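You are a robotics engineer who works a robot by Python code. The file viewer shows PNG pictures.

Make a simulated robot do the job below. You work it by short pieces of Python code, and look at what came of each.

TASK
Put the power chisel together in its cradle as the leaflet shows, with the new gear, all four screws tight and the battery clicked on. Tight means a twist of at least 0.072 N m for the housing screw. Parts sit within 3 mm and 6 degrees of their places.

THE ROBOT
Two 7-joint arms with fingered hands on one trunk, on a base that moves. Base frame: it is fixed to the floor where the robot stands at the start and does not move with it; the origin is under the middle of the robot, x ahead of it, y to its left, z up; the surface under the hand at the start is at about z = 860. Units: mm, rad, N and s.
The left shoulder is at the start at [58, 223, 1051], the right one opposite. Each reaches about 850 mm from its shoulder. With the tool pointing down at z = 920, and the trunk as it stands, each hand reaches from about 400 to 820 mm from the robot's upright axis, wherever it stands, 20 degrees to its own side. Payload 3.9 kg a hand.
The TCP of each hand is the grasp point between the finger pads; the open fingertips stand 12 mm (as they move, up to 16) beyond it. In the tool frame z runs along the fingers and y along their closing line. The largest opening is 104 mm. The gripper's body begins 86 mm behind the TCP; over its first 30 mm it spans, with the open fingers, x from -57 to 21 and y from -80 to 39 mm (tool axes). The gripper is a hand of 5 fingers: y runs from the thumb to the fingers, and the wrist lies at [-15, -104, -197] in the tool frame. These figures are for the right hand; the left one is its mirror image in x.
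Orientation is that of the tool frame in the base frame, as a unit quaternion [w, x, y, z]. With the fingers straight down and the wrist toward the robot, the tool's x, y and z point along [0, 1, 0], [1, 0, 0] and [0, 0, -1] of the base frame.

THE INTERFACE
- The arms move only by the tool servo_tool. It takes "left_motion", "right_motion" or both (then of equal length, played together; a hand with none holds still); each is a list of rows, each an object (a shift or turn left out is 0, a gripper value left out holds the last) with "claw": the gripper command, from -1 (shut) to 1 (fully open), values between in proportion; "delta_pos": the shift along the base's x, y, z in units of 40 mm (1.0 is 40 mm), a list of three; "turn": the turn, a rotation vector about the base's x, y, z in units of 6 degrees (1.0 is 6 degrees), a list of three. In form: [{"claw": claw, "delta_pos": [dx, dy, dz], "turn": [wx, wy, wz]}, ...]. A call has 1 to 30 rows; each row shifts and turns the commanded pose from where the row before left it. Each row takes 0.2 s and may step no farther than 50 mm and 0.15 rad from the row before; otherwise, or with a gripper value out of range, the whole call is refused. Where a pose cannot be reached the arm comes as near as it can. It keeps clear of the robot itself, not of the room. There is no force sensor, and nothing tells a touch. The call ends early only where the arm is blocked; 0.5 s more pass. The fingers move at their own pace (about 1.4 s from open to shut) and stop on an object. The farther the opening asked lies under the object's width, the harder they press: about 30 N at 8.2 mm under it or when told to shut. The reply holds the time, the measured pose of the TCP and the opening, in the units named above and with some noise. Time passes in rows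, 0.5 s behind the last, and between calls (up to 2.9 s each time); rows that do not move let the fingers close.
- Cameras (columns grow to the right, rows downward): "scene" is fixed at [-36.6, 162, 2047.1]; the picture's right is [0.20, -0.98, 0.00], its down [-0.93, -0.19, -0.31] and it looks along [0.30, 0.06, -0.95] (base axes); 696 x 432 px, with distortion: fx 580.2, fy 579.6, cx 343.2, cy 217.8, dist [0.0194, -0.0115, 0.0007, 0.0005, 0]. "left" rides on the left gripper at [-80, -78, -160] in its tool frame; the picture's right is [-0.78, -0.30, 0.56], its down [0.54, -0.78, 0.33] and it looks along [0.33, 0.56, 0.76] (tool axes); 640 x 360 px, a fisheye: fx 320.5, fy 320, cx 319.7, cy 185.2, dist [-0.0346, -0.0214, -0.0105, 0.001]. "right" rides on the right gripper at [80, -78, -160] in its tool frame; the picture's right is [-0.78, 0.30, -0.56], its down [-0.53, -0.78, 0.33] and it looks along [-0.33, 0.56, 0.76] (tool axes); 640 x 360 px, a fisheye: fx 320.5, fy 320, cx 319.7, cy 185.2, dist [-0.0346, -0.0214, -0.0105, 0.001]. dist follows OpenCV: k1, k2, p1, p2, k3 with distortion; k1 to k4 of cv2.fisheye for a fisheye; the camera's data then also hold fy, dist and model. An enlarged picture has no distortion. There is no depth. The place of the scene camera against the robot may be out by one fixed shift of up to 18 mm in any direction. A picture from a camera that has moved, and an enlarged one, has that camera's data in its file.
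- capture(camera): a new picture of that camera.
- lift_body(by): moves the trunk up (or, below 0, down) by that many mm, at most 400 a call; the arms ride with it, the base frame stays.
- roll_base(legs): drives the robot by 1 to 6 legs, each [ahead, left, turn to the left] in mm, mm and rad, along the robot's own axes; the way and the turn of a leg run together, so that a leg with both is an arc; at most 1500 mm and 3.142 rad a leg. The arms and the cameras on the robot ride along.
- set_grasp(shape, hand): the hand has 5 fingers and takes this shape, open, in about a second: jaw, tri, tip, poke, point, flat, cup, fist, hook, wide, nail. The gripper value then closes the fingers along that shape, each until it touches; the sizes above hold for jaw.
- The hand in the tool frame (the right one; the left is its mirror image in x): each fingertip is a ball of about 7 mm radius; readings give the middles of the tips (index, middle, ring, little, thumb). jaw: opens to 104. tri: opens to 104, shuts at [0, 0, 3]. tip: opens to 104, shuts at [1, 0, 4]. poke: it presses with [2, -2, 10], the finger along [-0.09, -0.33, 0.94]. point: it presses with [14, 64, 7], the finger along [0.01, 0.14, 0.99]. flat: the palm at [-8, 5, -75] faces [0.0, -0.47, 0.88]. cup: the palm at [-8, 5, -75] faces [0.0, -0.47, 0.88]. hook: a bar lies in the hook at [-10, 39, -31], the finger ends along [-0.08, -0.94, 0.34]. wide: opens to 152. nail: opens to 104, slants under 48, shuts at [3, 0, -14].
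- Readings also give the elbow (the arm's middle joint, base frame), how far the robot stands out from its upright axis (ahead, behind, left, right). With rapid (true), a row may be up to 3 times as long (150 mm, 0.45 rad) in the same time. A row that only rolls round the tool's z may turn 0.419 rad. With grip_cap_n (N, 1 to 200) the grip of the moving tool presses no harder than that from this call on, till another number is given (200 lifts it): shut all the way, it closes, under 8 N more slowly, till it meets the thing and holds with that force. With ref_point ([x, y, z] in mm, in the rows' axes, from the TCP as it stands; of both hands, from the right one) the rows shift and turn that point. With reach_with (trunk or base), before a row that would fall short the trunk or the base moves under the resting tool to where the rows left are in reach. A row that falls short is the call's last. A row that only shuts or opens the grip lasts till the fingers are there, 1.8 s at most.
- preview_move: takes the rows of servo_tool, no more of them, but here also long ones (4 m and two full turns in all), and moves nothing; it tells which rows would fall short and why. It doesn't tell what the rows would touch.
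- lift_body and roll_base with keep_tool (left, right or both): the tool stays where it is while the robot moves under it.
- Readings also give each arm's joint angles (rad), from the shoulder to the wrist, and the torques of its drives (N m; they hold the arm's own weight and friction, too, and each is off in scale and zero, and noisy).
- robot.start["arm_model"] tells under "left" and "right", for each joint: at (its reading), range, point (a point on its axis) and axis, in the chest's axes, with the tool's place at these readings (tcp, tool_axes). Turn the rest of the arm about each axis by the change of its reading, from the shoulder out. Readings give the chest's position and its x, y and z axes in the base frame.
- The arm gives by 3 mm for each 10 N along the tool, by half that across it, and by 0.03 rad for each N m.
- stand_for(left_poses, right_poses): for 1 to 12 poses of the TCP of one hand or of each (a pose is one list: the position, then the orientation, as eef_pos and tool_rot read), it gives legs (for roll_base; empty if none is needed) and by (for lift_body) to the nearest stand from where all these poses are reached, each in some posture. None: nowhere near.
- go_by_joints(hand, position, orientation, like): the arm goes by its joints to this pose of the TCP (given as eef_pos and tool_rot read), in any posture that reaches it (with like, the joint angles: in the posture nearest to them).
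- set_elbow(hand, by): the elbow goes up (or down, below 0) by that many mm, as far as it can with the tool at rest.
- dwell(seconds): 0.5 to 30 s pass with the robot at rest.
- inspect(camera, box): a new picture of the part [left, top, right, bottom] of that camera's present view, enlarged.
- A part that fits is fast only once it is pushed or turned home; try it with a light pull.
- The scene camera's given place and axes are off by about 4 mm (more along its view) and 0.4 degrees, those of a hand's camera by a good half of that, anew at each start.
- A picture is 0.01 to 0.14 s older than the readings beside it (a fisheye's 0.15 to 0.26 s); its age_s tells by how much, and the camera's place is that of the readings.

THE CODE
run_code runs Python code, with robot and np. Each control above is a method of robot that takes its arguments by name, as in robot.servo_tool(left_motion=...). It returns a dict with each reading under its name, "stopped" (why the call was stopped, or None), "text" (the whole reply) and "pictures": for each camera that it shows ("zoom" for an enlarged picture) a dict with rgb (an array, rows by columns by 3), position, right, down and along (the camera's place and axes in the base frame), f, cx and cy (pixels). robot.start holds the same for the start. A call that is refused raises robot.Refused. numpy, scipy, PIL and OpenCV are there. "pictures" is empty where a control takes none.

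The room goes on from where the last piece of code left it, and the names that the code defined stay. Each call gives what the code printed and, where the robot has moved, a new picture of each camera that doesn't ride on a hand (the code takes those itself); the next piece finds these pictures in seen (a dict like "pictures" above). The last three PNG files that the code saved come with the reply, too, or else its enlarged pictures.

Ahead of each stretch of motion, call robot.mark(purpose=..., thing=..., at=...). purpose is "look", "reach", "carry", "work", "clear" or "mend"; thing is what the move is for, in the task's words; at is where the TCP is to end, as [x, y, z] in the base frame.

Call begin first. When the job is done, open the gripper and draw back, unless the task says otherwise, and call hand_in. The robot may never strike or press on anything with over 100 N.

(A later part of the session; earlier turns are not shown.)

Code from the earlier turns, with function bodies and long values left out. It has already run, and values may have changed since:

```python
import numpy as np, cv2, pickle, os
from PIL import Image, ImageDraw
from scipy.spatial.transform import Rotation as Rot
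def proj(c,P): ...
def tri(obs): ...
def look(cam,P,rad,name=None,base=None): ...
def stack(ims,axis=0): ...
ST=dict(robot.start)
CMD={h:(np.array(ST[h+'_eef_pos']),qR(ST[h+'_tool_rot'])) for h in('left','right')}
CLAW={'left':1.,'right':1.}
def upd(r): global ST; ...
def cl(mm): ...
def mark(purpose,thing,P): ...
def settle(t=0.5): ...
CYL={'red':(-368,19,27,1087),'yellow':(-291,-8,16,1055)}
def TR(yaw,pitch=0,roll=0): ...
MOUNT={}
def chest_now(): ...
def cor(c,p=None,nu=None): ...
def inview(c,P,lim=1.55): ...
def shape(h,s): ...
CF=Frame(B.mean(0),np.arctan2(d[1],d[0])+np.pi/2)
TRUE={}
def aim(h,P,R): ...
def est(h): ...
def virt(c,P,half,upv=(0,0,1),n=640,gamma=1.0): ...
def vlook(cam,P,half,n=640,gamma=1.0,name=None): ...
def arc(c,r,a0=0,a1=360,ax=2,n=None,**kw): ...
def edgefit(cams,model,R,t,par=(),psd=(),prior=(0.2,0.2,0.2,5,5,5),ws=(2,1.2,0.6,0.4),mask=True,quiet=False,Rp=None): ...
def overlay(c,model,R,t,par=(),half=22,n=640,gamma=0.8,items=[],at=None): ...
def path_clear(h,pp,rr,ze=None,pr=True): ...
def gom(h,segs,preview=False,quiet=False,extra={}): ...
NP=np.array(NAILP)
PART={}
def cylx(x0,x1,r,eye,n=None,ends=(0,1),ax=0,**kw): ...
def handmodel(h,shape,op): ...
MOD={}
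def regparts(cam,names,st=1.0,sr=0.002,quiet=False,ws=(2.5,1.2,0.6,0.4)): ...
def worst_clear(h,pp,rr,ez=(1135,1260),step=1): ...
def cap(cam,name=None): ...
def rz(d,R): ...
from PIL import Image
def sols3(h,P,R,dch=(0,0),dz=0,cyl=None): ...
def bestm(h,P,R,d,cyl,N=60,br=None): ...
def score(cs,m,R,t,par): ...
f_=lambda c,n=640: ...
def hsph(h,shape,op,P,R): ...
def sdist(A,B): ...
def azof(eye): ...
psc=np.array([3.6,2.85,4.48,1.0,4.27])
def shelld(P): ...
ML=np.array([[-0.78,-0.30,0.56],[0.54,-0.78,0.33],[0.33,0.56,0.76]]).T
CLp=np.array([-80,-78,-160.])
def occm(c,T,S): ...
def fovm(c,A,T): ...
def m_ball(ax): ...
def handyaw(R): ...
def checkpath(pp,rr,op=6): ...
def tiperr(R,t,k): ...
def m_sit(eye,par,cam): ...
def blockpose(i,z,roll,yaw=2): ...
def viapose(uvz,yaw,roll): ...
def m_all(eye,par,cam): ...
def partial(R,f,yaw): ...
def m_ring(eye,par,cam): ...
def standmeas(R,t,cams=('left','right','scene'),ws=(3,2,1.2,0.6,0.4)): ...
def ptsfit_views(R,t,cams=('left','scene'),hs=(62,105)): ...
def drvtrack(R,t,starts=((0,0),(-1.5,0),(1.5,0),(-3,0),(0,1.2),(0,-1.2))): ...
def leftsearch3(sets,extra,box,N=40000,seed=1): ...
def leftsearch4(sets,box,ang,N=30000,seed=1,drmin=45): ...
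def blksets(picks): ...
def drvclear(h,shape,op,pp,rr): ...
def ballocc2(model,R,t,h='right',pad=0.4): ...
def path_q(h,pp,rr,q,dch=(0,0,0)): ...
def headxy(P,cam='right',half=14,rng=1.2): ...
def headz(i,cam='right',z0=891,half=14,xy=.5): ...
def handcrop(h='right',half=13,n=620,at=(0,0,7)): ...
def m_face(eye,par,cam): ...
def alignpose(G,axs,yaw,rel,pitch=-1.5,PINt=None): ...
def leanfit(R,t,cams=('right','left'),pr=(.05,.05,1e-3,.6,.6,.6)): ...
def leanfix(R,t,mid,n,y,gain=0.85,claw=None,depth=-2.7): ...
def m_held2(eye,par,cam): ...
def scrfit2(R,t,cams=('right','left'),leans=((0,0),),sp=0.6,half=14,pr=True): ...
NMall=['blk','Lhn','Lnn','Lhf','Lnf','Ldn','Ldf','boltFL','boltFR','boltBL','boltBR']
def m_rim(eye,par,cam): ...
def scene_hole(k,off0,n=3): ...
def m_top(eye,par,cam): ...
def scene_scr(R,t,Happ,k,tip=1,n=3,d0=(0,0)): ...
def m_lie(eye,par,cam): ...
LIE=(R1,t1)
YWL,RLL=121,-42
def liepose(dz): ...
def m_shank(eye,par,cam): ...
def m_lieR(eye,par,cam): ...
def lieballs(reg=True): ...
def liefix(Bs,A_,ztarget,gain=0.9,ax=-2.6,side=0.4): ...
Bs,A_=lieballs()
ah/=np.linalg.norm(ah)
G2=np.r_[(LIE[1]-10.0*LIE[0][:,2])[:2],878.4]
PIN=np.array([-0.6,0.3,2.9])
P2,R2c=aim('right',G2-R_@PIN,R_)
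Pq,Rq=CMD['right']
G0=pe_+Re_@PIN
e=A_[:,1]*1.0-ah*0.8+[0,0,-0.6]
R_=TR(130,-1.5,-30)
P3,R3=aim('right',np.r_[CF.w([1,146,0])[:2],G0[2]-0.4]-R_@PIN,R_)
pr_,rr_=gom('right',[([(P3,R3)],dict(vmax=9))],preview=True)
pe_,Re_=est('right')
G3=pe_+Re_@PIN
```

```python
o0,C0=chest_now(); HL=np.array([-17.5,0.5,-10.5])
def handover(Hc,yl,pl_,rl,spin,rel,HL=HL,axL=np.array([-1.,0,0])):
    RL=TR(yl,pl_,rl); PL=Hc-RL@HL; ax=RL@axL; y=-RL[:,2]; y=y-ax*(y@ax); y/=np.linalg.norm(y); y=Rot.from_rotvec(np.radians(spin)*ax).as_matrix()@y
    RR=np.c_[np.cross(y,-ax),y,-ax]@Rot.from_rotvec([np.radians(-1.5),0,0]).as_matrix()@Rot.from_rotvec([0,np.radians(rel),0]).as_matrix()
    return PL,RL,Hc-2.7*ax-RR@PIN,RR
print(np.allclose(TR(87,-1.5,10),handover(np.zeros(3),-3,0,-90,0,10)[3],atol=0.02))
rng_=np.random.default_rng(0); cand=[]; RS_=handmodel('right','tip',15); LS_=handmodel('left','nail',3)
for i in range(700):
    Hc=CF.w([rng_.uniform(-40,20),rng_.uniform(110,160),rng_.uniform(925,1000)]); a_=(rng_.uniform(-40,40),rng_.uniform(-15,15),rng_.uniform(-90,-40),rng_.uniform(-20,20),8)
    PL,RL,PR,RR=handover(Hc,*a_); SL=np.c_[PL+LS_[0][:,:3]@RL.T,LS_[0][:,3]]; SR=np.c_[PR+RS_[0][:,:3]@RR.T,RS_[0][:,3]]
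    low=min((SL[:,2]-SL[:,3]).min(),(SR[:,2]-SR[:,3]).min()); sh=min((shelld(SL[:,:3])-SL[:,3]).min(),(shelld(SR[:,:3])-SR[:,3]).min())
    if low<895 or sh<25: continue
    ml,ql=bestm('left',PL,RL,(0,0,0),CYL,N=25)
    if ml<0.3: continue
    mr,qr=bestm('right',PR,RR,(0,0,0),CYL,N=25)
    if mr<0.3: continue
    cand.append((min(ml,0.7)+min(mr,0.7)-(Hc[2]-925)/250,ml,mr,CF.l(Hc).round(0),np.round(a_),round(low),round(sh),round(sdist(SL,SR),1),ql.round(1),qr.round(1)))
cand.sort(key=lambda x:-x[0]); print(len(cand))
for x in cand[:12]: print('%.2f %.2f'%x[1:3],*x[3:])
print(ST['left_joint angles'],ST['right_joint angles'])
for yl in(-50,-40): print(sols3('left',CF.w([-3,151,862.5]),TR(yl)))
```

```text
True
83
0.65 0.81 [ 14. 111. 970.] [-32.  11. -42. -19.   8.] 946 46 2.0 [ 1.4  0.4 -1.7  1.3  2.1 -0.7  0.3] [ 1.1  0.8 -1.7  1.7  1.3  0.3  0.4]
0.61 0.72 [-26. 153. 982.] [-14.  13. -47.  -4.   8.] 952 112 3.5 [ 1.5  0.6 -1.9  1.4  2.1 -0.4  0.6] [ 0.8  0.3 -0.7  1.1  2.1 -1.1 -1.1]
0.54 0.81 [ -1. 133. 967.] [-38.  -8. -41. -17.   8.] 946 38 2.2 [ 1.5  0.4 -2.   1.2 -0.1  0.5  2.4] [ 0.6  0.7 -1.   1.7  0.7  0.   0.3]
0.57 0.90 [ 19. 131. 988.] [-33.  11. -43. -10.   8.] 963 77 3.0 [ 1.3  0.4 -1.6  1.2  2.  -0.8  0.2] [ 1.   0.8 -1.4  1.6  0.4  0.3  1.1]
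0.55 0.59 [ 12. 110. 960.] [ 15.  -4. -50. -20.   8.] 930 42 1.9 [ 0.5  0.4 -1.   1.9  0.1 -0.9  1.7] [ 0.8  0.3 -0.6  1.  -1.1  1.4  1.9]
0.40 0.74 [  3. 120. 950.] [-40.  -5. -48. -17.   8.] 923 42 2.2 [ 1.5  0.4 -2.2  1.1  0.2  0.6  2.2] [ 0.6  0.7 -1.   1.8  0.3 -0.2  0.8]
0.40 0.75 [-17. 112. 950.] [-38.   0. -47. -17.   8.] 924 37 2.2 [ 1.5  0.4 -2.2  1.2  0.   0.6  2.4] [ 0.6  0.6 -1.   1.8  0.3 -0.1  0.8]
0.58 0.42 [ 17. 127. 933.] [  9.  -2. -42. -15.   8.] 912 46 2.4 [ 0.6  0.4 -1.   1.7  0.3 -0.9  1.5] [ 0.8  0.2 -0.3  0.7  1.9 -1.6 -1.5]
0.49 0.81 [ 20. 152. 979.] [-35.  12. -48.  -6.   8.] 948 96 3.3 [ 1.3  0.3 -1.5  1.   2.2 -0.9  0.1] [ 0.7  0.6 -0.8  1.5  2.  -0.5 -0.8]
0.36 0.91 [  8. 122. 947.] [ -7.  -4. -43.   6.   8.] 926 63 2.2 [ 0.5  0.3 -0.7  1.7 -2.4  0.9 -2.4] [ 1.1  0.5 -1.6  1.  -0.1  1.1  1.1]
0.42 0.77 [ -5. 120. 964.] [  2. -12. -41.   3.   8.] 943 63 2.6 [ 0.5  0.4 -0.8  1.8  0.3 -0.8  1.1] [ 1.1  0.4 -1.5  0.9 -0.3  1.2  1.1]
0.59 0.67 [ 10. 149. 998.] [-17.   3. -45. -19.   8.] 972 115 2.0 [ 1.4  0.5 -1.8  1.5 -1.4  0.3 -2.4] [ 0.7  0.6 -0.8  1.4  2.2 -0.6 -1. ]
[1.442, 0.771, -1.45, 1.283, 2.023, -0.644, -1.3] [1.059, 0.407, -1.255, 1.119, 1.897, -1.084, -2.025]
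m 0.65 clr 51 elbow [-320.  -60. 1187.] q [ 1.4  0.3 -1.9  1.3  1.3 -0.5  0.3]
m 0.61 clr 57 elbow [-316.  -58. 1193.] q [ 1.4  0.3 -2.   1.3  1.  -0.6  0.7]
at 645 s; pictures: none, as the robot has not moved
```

```python
HC=CF.w([-2,145,975]); HA=(-26,8,-47,-5,8); PLh,RLh,PRh,RRh=handover(HC,*HA)
print('L',sols3('left',PLh,RLh),'\nR',sols3('right',PRh,RRh),CF.l(PRh),'yaw',handyaw(RRh),'z',CF.R.T@RRh[:,2],'cam',CF.l(PRh+RRh@MOUNT['right'][1]))
GP=CF.w([-3,151,872.5]); RLp=TR(-50); PLp=np.r_[GP[:2],869.7+7.2]-RLp@NP; SLp=hsph('left','nail',15,PLp,RLp); SLu=np.r_[SLp,hsph('left','nail',15,PLp+[0,0,50],RLp),hsph('left','nail',4,PLh,RLh)]
CRp=MOUNT['right'][1]; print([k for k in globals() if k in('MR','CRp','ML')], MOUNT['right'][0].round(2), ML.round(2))
MRr=MOUNT['right'][0]; T=np.array([GP,GP+CF.R@[10,-12,2]]); cand=[]
for i in range(12000):
    P=CF.w([rng_.uniform(40,220),rng_.uniform(40,260),rng_.uniform(940,1100)]); a_=(rng_.uniform(30,130),rng_.uniform(-50,0),rng_.uniform(-40,20)); R=TR(*a_); cp=P+R@CRp
    fv=fovm(cp,R@MRr,T).min()
    if fv<4: continue
    S=np.c_[P+RS_[0][:,:3]@R.T,RS_[0][:,3]]
    if occm(cp,T,S).min()<8 or (shelld(S[:,:3])-S[:,3]).min()<30 or (S[:,2]-S[:,3]).min()<905: continue
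    dl=sdist(S[::2],SLu[::2])
    if dl<35 or occm(cp,T,SLp).min()<-3: continue
    m,q=bestm('right',P,R,(0,0,0),CYL,N=20)
    if m<0.4: continue
    cost=np.linalg.norm(P-PRh)+150*Rot.from_matrix(R@RRh.T).magnitude()+100*Rot.from_matrix(R@CMD['right'][1].T).magnitude()+0.6*np.linalg.norm(cp-GP)
    cand.append((cost,m,CF.l(P).round(0),np.round(a_),CF.l(cp).round(0),round(fv),round(dl),q.round(1)))
cand.sort(key=lambda x:x[0]); print(len(cand))
for x in cand[:10]: print('%.0f %.2f'%x[:2],*x[2:])
```

```text
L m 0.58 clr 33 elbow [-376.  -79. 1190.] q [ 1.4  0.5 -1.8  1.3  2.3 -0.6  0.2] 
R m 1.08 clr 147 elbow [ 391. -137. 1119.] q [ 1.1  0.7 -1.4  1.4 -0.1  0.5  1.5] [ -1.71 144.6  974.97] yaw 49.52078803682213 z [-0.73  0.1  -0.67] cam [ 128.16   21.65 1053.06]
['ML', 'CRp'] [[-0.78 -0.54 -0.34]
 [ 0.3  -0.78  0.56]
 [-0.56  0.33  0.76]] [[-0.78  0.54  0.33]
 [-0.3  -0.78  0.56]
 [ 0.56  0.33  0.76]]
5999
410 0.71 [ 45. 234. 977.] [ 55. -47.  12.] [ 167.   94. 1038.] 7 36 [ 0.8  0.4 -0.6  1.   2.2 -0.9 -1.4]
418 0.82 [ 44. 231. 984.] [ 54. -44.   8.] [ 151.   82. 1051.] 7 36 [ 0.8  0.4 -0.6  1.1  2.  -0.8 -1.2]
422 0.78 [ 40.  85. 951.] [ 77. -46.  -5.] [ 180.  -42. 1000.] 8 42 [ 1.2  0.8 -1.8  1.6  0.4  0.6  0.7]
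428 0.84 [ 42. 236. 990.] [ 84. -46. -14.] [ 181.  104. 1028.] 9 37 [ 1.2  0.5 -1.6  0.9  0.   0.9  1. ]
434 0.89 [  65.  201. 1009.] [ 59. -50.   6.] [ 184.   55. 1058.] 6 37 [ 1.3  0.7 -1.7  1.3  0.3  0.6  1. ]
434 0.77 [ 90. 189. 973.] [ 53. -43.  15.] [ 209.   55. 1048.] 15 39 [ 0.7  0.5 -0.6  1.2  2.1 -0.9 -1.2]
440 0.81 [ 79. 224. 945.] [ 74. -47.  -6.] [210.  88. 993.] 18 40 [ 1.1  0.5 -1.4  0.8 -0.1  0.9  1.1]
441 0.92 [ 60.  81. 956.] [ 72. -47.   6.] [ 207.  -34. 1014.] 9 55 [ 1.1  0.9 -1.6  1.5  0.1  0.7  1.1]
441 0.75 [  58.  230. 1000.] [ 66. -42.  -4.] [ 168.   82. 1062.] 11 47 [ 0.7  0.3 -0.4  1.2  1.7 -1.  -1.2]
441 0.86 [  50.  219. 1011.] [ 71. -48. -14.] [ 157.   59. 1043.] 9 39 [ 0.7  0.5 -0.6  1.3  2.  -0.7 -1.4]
at 645 s; pictures: none, as the robot has not moved
```

```python
PRw,RRw=CF.w([100,172,978]),TR(58,-42,10); cp=PRw+RRw@CRp; S=hsph('right','tip',15,PRw,RRw)
print(CF.l(cp).round(0),fovm(cp,RRw@MRr,T).round(0),occm(cp,T,S).round(0),occm(cp,T,SLp).round(1),round(sdist(S,SLu)),round((shelld(S[:,:3])-S[:,3]).min()))
Pq,Rq=CMD['right']
segs=[([(Pq+[0,0,9],Rq)],dict(n=3)),([(Pq+CF.R@[3,0,28],Rq),(CF.w([55,160,950]),TR(95,-22,-10)),(PRw,RRw)],dict(vmax=30,claw=cl(16)))]
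pr_,rr_=gom('right',segs,preview=True); path_clear('right',pr_,rr_); checkpath(pr_,rr_,15)
```

```text
[ 219.   37. 1053.] [17. 16.] [11. 11.] [ 4.8 13.2] 44 127
17 rows: every row is in reach
clr [124. 125. 127. 128. 135. 142. 145. 148. 145. 142. 139. 139. 139. 139. 140. 141. 141. 141.] 
margin [0.8  0.8  0.81 0.81 0.82 0.85 0.87 0.86 0.83 0.79 0.76 0.73 0.67 0.62 0.57 0.52 0.49 0.47] 
elbow z [1103. 1104. 1106. 1107. 1113. 1117. 1118. 1118. 1118. 1118. 1118. 1115. 1108. 1102. 1095. 1089. 1084. 1081.] 
q end [ 0.81  0.72 -0.92  1.31  2.39 -0.74 -1.34]
shell [ 54.  55.  57.  58.  66.  78.  88.  96. 104. 112. 119. 123. 124. 124. 125. 126. 126. 127.]
at 645 s; pictures: scene
```

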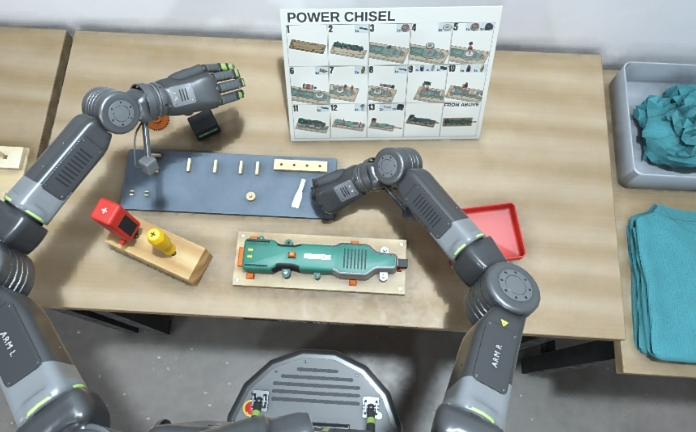

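```python
mark('clear','screw',PRw)
gom('right',segs,quiet=True); shape('left','nail')
base=cap('right'); NV=[k for k in NMall if inview(cor(base),PART[k][1],1.9)]; print(NV); TRUE['right']=(np.zeros(3),np.eye(3)); regparts('right',['blk']); regparts('left',['blk'])
C_=CF.w([0,148,873.5]); cs=[cor(look(c,C_,30)) for c in('left','scene','right')]; vs=[virt(c,C_,24,n=640,gamma=0.7,upv=(0,0,1) if c['cam']!='scene' else CF.R[:,1]) for c in cs]
stack([Image.fromarray(v['rgb']) for v in vs],1).save('a.png'); f_(base,540).save('b.png')
```

```text
['blk', 'Lhn', 'Lhf', 'Lnf', 'Ldn', 'Ldf', 'boltFL', 'boltBL']
  right true [ 99.48 173.62 977.64] yaw 58.07 true-cmd [-0.52  1.62 -0.36] blk 260/260
  left true [-204.67  267.08 1071.63] yaw -79.97 true-cmd [ 0.33 -0.92 -0.37] blk 260/260
at 654 s; pictures: scene, a.png, b.png
```

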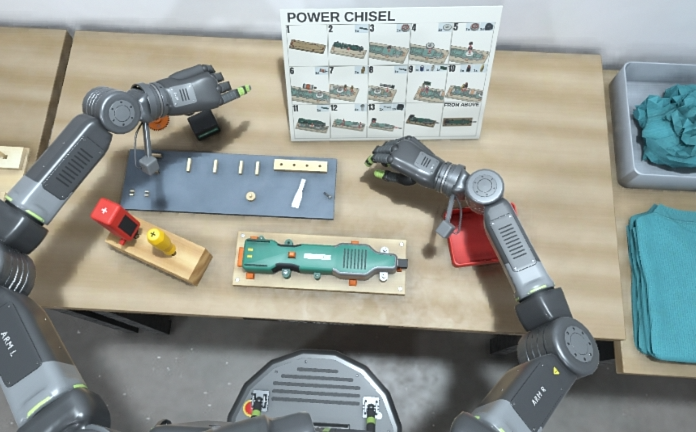

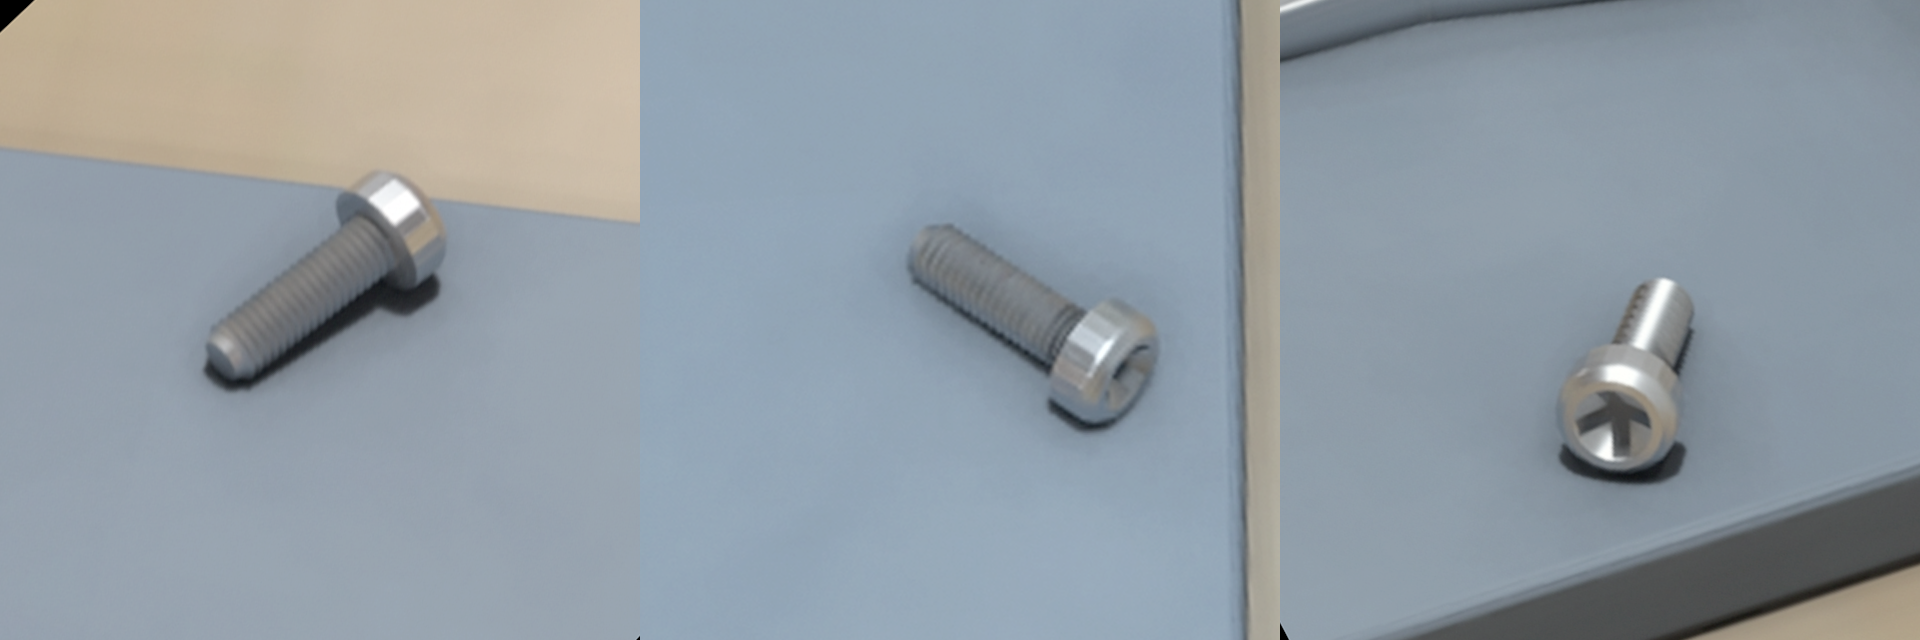

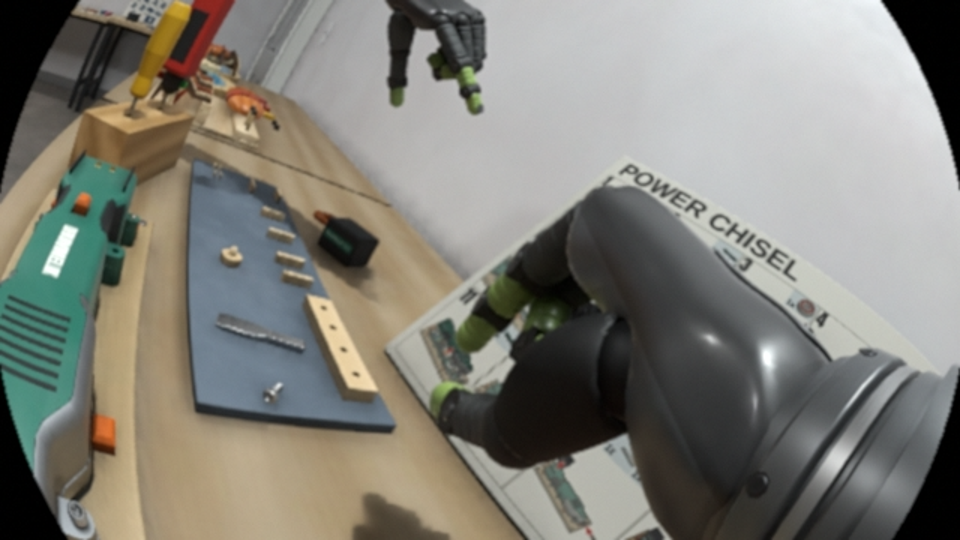

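```python
Hh=tri([(vs[0],np.array([408,218.])),(vs[1],np.array([1128-640,378.])),(vs[2],np.array([1614-1280,425.]))])[0]; Tp=tri([(vs[0],np.array([222,357.])),(vs[1],np.array([918-640,246.]))])[0]; print(CF.l(Hh),CF.l(Tp),np.linalg.norm(Hh-Tp))
axs=(Hh-Tp)/np.linalg.norm(Hh-Tp); R1=Rot.align_vectors([axs],[[0,0,1]])[0].as_matrix()
def m_any(eye,par,cam):
    ro,ri,rh,z1,z2=psc; a_=azof(eye); ce=eye[2]/np.linalg.norm(eye); se=np.sqrt(1-ce*ce)
    if ce>0:
        hid=z2+0.5+3.6*ce/max(se,0.15); E=[arc([0,0,-z2],rh,a_-75,a_+75,n=26)]+cylx(-z2+0.2,-z1-0.2,rh,eye,ax=2,ends=(),n=8)+[arc([0,0,-20.28],1.68,a_-55,a_+55,n=14,wt=0.6) if ce<0.6 else arc([0,0,-19.3],2.45,a_-60,a_+60,n=14,wt=0.6)]
        E+=[arc([0,0,0],ri,n=44,w=0.6)] if ce>0.25 else [arc([0,0,0],ro,a_-70,a_+70,n=20,wt=0.7)]
        if ce>0.6: E+=[arc([0,0,0],ro,n=44,w=0.6,wt=0.7)]
    else:
        hid=z2+1.2; E=[arc([0,0,-z2],rh,a_-80,a_+80,n=26),arc([0,0,-z1],rh,a_-70,a_+70,n=20,wt=0.6,w=0.5),arc([0,0,-20.28],1.68,a_+100,a_+260,n=16)]+cylx(-z2+0.2,-z1-0.2,rh,eye,ax=2,ends=(),n=8)
    if hid<17: E+=cylx(-18.8,-hid,2.42,eye,ax=2,ends=(),n=28)
    return E
R1,t1,_=edgefit(cs,m_any,R1,Hh,[0],psd=[1],prior=(.06,.06,1e-4,1,1,1),ws=(1.5,1.0,0.6,0.4),quiet=True); print(CF.l(t1),CF.R.T@R1[:,2],score(cs,m_any,R1,t1,[0])); LIE=(R1,t1)
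stack([overlay(c,m_any,R1,t1,[0],half=14,n=640,at=t1-10*R1[:,2],gamma=0.7) for c in cs],1).save('a.png')
CB=CF.w([-56,150,873]); BV2={c:cor(look(c,CB,48)) for c in('left','scene','right')}; BVv={c:virt(BV2[c],CB,40,n=950,gamma=1.0,upv=(0,0,1) if c!='scene' else CF.R[:,1]) for c in BV2}
stack([Image.fromarray(BVv[c]['rgb']) for c in('left','right')],1).save('b.png'); Image.fromarray(BVv['scene']['rgb']).save('c.png')
```

```text
[ 12.42 143.22 873.61] [ -3.24 154.76 871.44] 19.571476835948857
[ 12.81 142.82 874.16] [ 0.78 -0.6   0.16] 377.6117744609803
at 657 s; pictures: a.png, b.png, c.png
```

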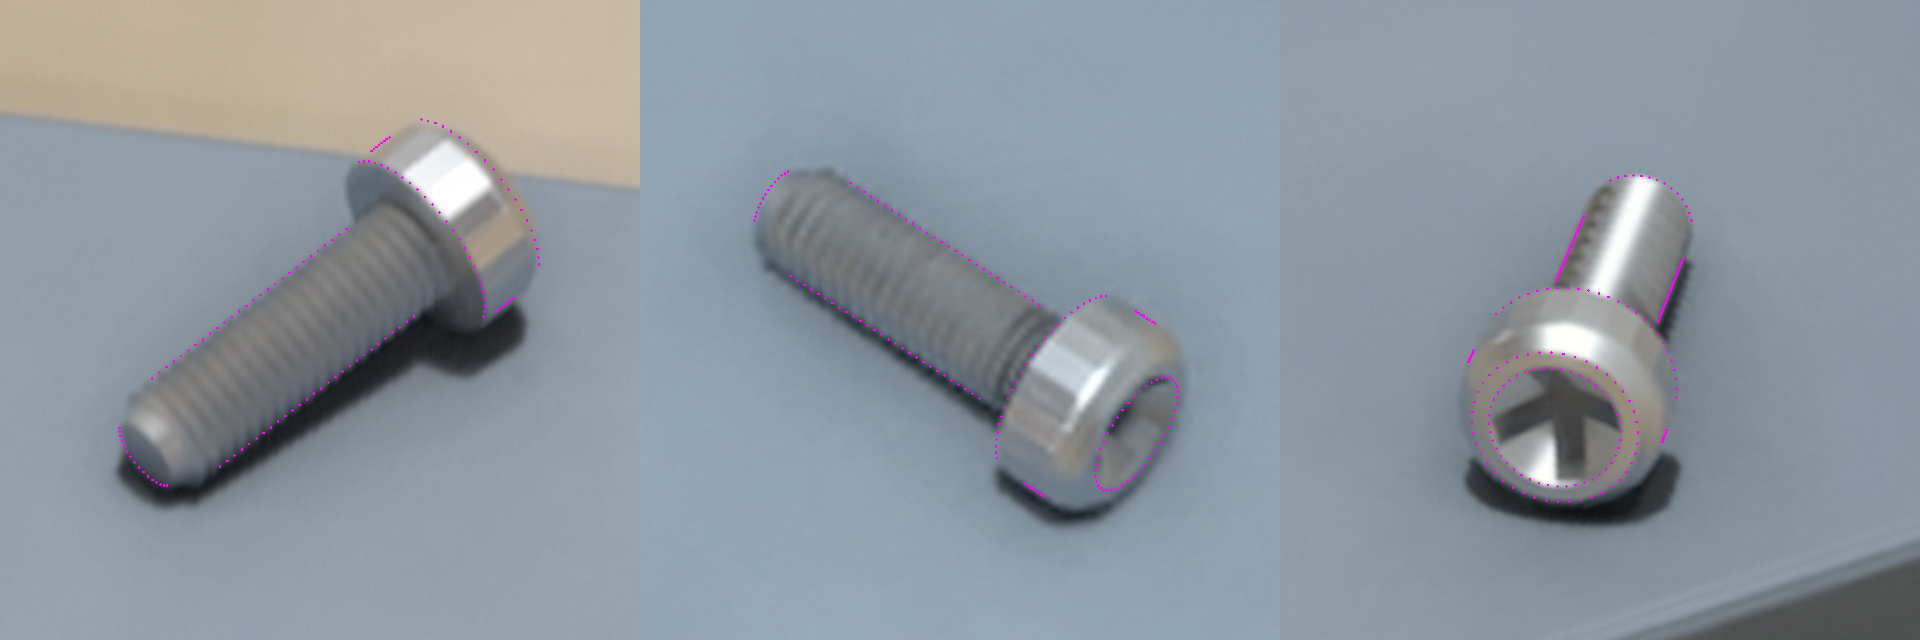

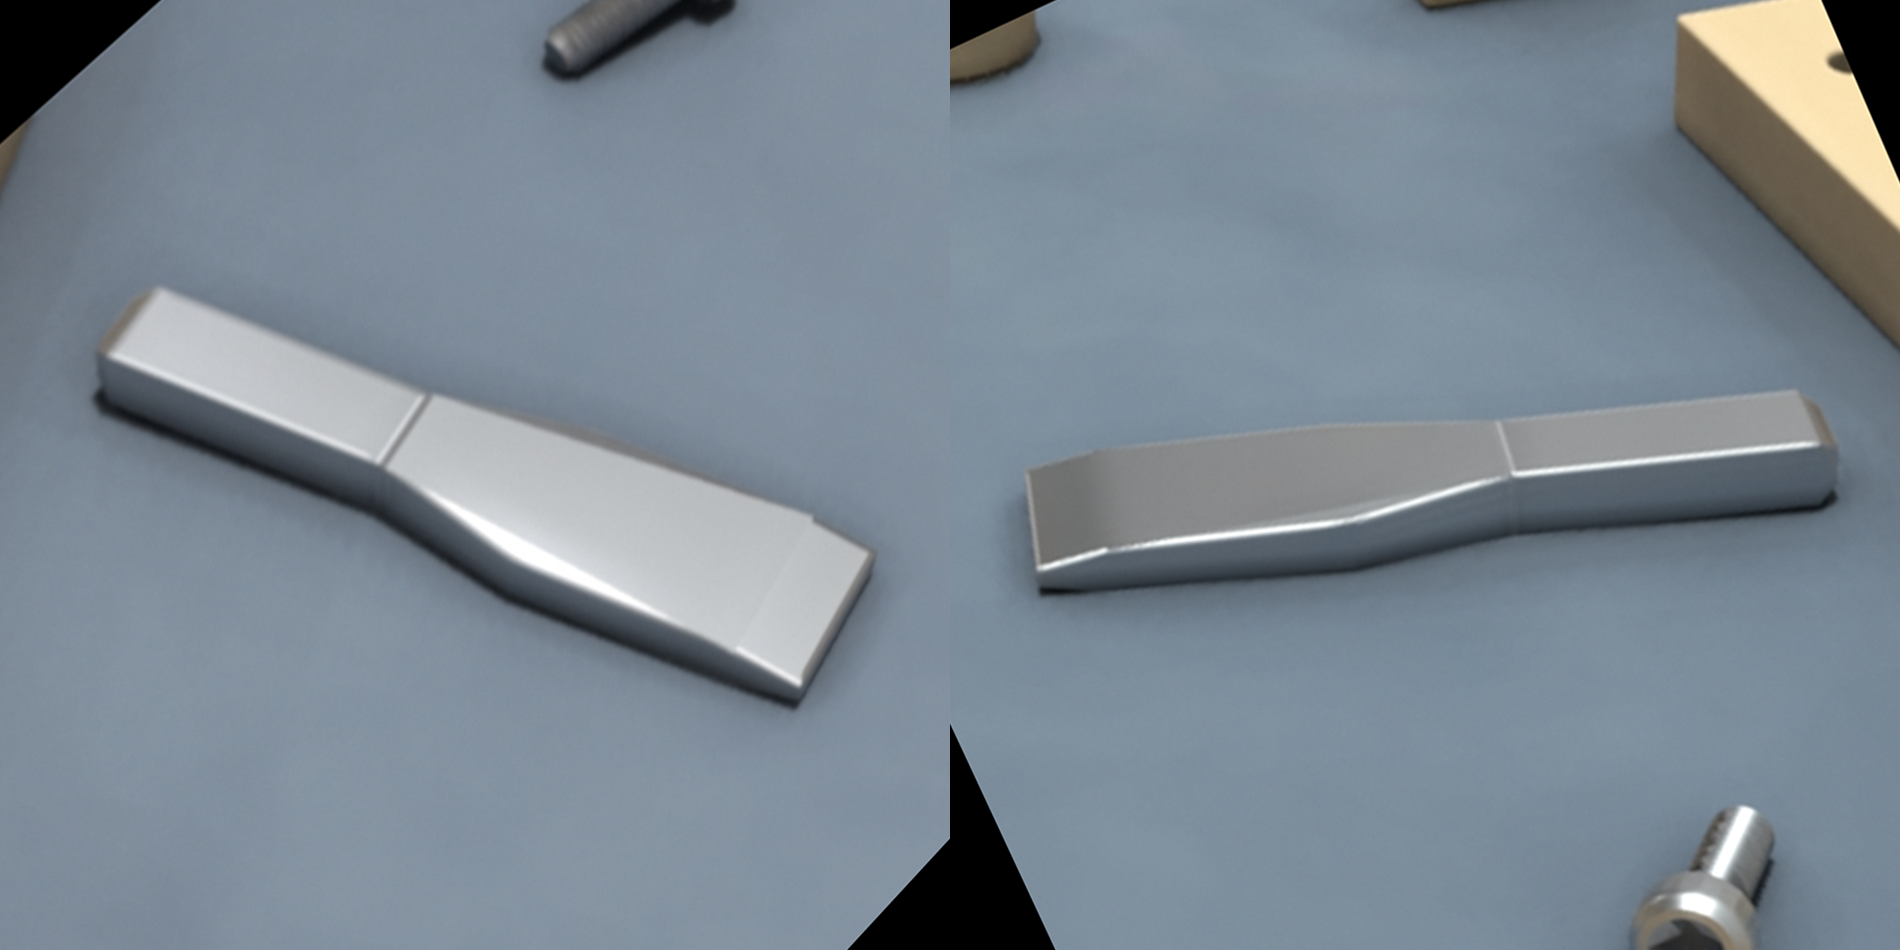

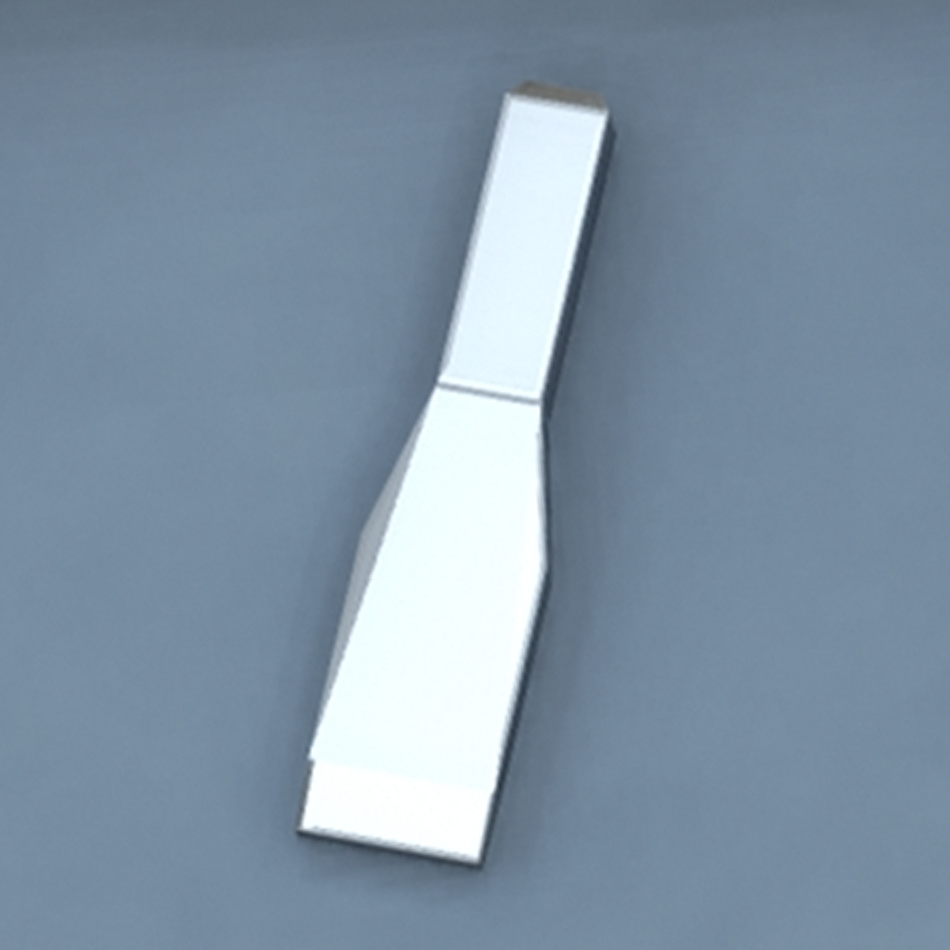

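```python
R1,t1=LIE; GP=t1-14.5*R1[:,2]; a2=CF.R.T@R1[:,2]; YL=np.degrees(np.arctan2(a2[1],a2[0])); RLp=TR(YL); PLp=np.r_[GP[:2],869.7+7.2]-RLp@NP; print(YL,CF.l(PLp),NP)
Ls=[([(CF.w([-150,215,1030]),TR(-64,-9,20)),(CF.w([-40,165,945]),TR(-43,-2,4)),(PLp+[0,0,36],RLp),(PLp+[0,0,6],RLp)],dict(vmax=32,claw=cl(16)))]
pl,rl_=gom('left',Ls,preview=True); path_clear('left',pl,rl_); worst_clear('left',pl[-5:],rl_[-5:],ez=(1120,1260))
SR_=hsph('right','tip',15,*est('right')); print([round(float(sdist(SR_,hsph('left','nail',30,p,r)))) for p,r in zip(pl,rl_)])
S=hsph('left','nail',16,PLp,RLp); print('shell',(shelld(S[:,:3])-S[:,3]).min().round(0),'cam',CF.l(PLp+RLp@CLp))
```

```text
-37.58691419348285 [ -0.42 152.37 862.5 ] [ -2.    0.5 -14.4]
12 rows: every row is in reach
clr [ 90.  92.  95.  99. 100. 101. 100.  98.  95.  87.  76.  64.  58.] 
margin [0.82 0.89 0.9  0.76 0.68 0.65 0.65 0.66 0.67 0.67 0.68 0.67 0.66] 
elbow z [1220. 1227. 1244. 1262. 1270. 1270. 1263. 1253. 1241. 1227. 1209. 1195. 1188.] 
q end [ 1.39  0.28 -1.9   1.35  0.99 -0.62  0.78]
worst clr [28. 42. 29. 16. 11.]
[261, 248, 223, 197, 172, 147, 122, 96, 74, 54, 45, 51, 55]
shell 79.0 cam [  15.39   41.77 1022.5 ]
at 659 s; pictures: scene
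```

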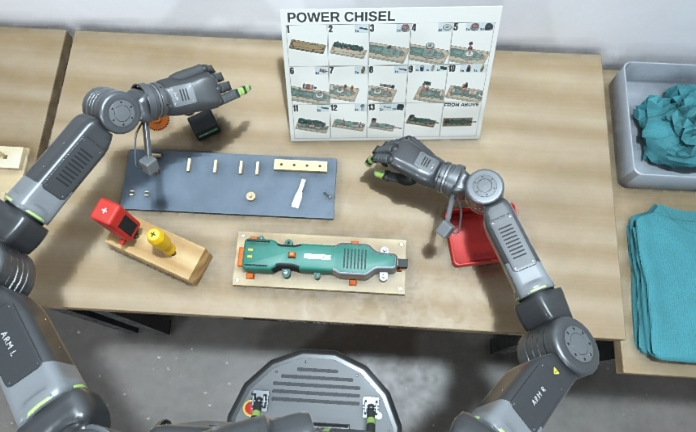

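```python
mark('mend','screw',pl[-1])
gom('left',Ls,quiet=True); settle(); TRUE['left']=(np.zeros(3),np.eye(3)); base=cap('left'); print([k for k in NMall if inview(cor(base),PART[k][1],1.9)],ST['left_elbow'],ST['left_opening'],ST['left_fingertips'][0],ST['left_fingertips'][4])
regparts('left',['blk']); regparts('right',['blk'])
C_=GP+[0,0,3]; cs=[cor(look(c,C_,32)) for c in('left','right')]
stack([overlay(c,m_any,*LIE,[0],half=26,n=900,at=C_,gamma=0.7) for c in cs],1).save('a.png'); f_(base,540).save('b.png')
```

```text
['blk', 'Lnf', 'boltBR'] [112.8, 588.4, 1181.0] 17.0 [-2.5, 14.9, -13.4] [-1.7, -15.7, -16.6]
  left true [ -1.47 150.28 867.21] yaw -37.65 true-cmd [-1.04 -2.09 -1.29] blk 58/79
  right true [100.12 173.82 977.93] yaw 57.98 true-cmd [ 0.12  1.82 -0.07] blk 39/84
at 663 s; pictures: scene, a.png, b.png
```

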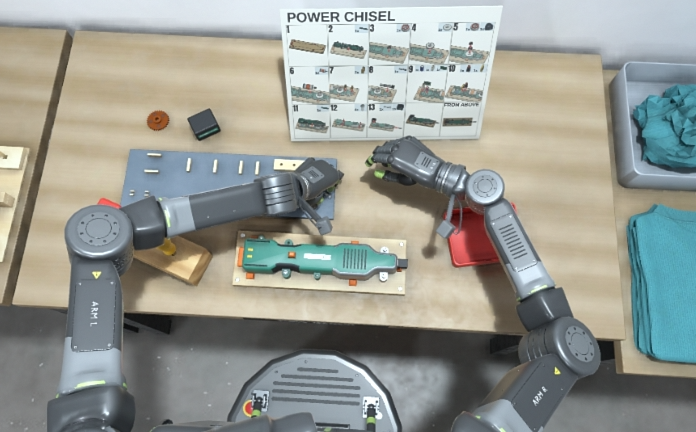

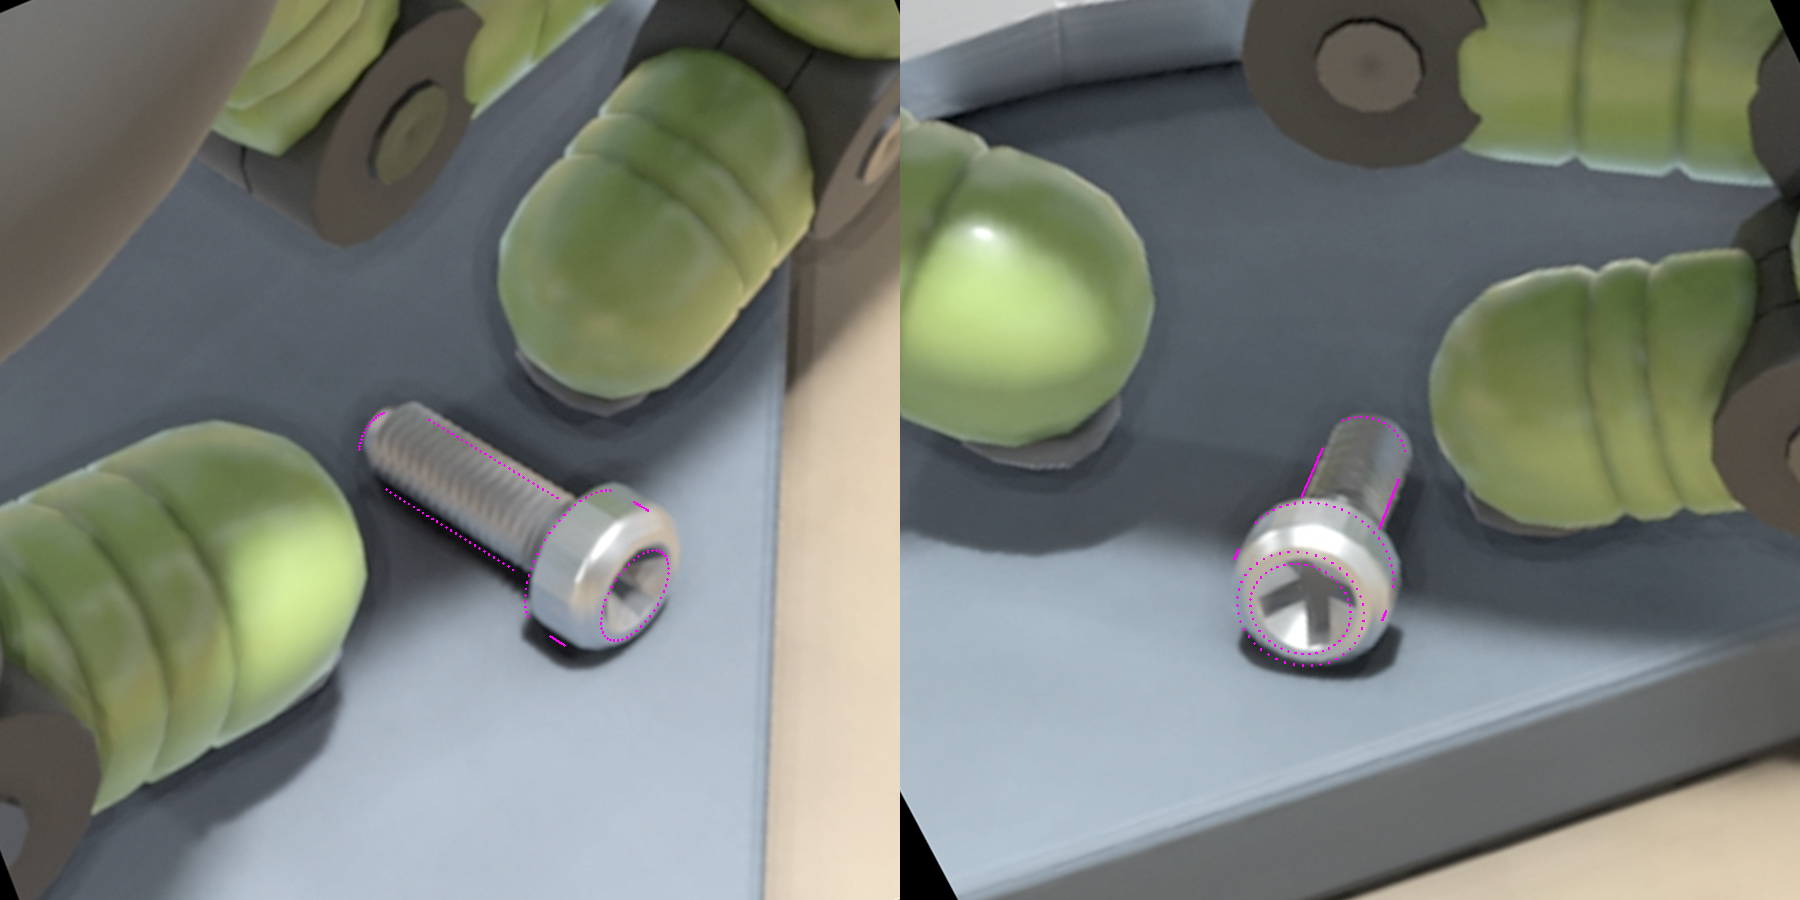

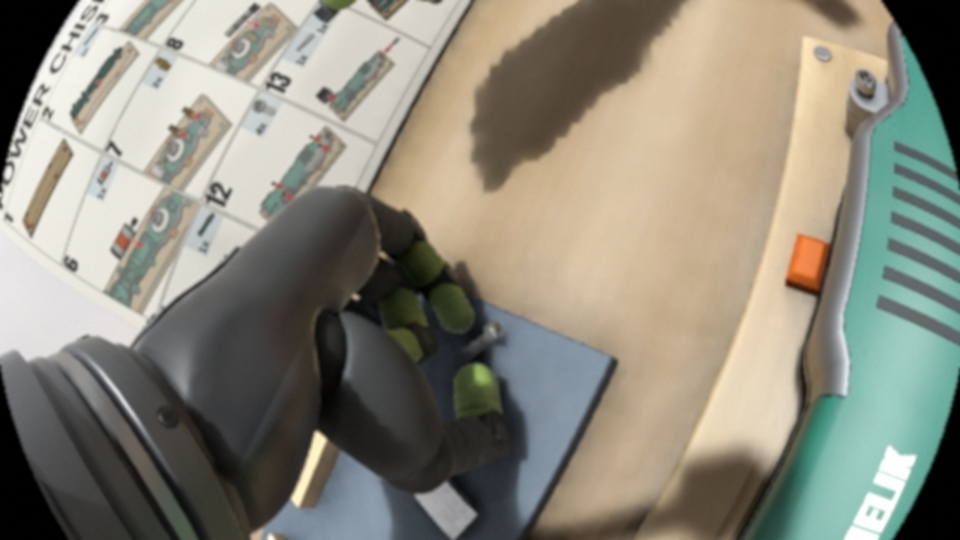

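```python
PART['lie']=(*LIE,[0]); MOD['lie']=m_any
def nailballs(names=('blk','lie'),ref=None):
    regparts('left',list(names)+['boltBR']); regparts('right',list(names)+['Lhf','boltBL'],quiet=True)
    pe_,Re_=est('left'); F=np.array(ST['left_fingertips']); cs=[cor(look(c,pe_+Re_@NP,32)) for c in('left','right')]; Bs=[]; AX=([0,-1,0.1],[0,1,0.1])
    for f,ax,r in zip((F[0],F[4]),AX,(7.0,7.8)):
        _,tb,_=edgefit(cs,m_ball(Re_@np.array(ax)),np.eye(3),pe_+Re_@f,[r],psd=[.01],prior=(1e-5,1e-5,1e-5,1.5,1.5,1.5),ws=(2.5,1.5,0.8),mask=False,quiet=True); Bs.append(tb)
    R,t=LIE if ref is None else ref; yl=np.cross([0,0,1],R[:,2]); yl/=np.linalg.norm(yl); A_=np.c_[np.cross(yl,[0,0,1]),yl,[0,0,1]]
    for nm,b,f in zip(('index','thumb'),Bs,(F[0],F[4])): print('  ',nm,'axial, side',(A_.T@(b-t))[:2],'over mat %.2f'%(b[2]-869.7),'tool',Re_.T@(b-pe_),'read',f)
    ims=[]
    for c in cs:
        v=virt(c,(Bs[0]+Bs[1])/2,26,n=900,gamma=0.7); I=Image.fromarray(v['rgb']); d=ImageDraw.Draw(I)
        for tb,ax,r in zip(Bs,AX,(7.0,7.8)):
            for x,y_ in proj(v,m_ball(Re_@np.array(ax))(c['position']-tb,[r],'')[0]['P']+tb): d.ellipse([x-1,y_-1,x+1,y_+1],fill=(255,0,255))
        for e in m_any(R.T@(c['position']-t),[0],c['cam']):
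            for x,y_ in proj(v,e['P']@R.T+t): d.ellipse([x-1,y_-1,x+1,y_+1],fill=(255,0,255))
        ims.append(I)
    stack(ims,1).save('a.png'); return Bs,A_
Bs,A_=nailballs()
```

```text
left true [ -1.6  149.4  867.86] yaw -37.75 true-cmd [-1.18 -2.97 -0.64] blk 48/80 lie 143/153 boltBR 50/50
   index axial, side [-12.15  12.2 ] over mat 11.80 tool [ -3.28  15.78 -13.63] read [ -2.5  14.9 -13.4]
   thumb axial, side [-13.47 -19.88] over mat 13.41 tool [ -2.05 -16.31 -15.23] read [ -1.7 -15.7 -16.6]
at 663 s; pictures: a.png
```

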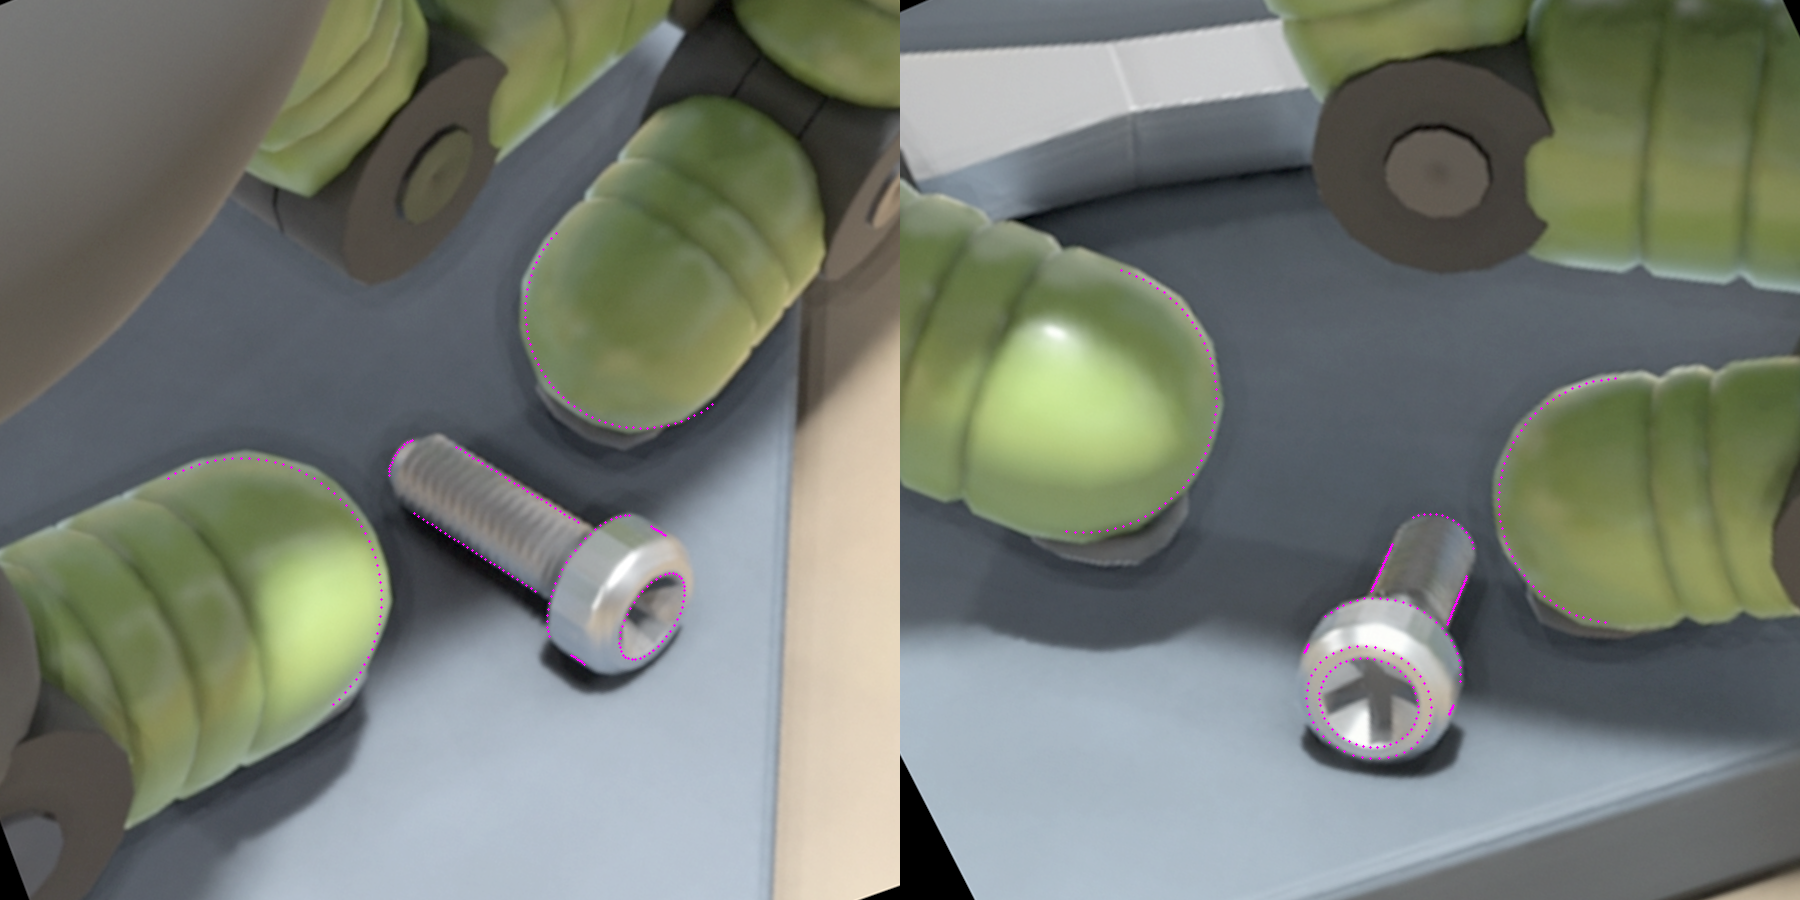

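```python
Pq,Rq=CMD['left']; e=3.1*A_[:,1]-1.5*A_[:,0]; R2=rz(-1.5,Rq); P2=Pq+Rq@NP-R2@NP+e
gom('left',[([(P2-[0,0,1.5],R2)],dict(n=1)),([(P2-[0,0,6.6],R2)],dict(n=2))],quiet=True); settle(); Bs,A_=nailballs()
```

```text
left true [ -0.58 154.08 861.95] yaw -39.24 true-cmd [-0.88 -1.72  0.05] blk 85/109 lie 140/152 boltBR 50/50
   index axial, side [-13.98  16.16] over mat 6.39 tool [ -3.11  15.51 -14.12] read [ -2.5  14.9 -13.4]
   thumb axial, side [-15.79 -15.51] over mat 7.18 tool [ -2.21 -16.21 -14.93] read [ -1.9 -16.1 -14.6]
at 665 s; pictures: scene, a.png
```

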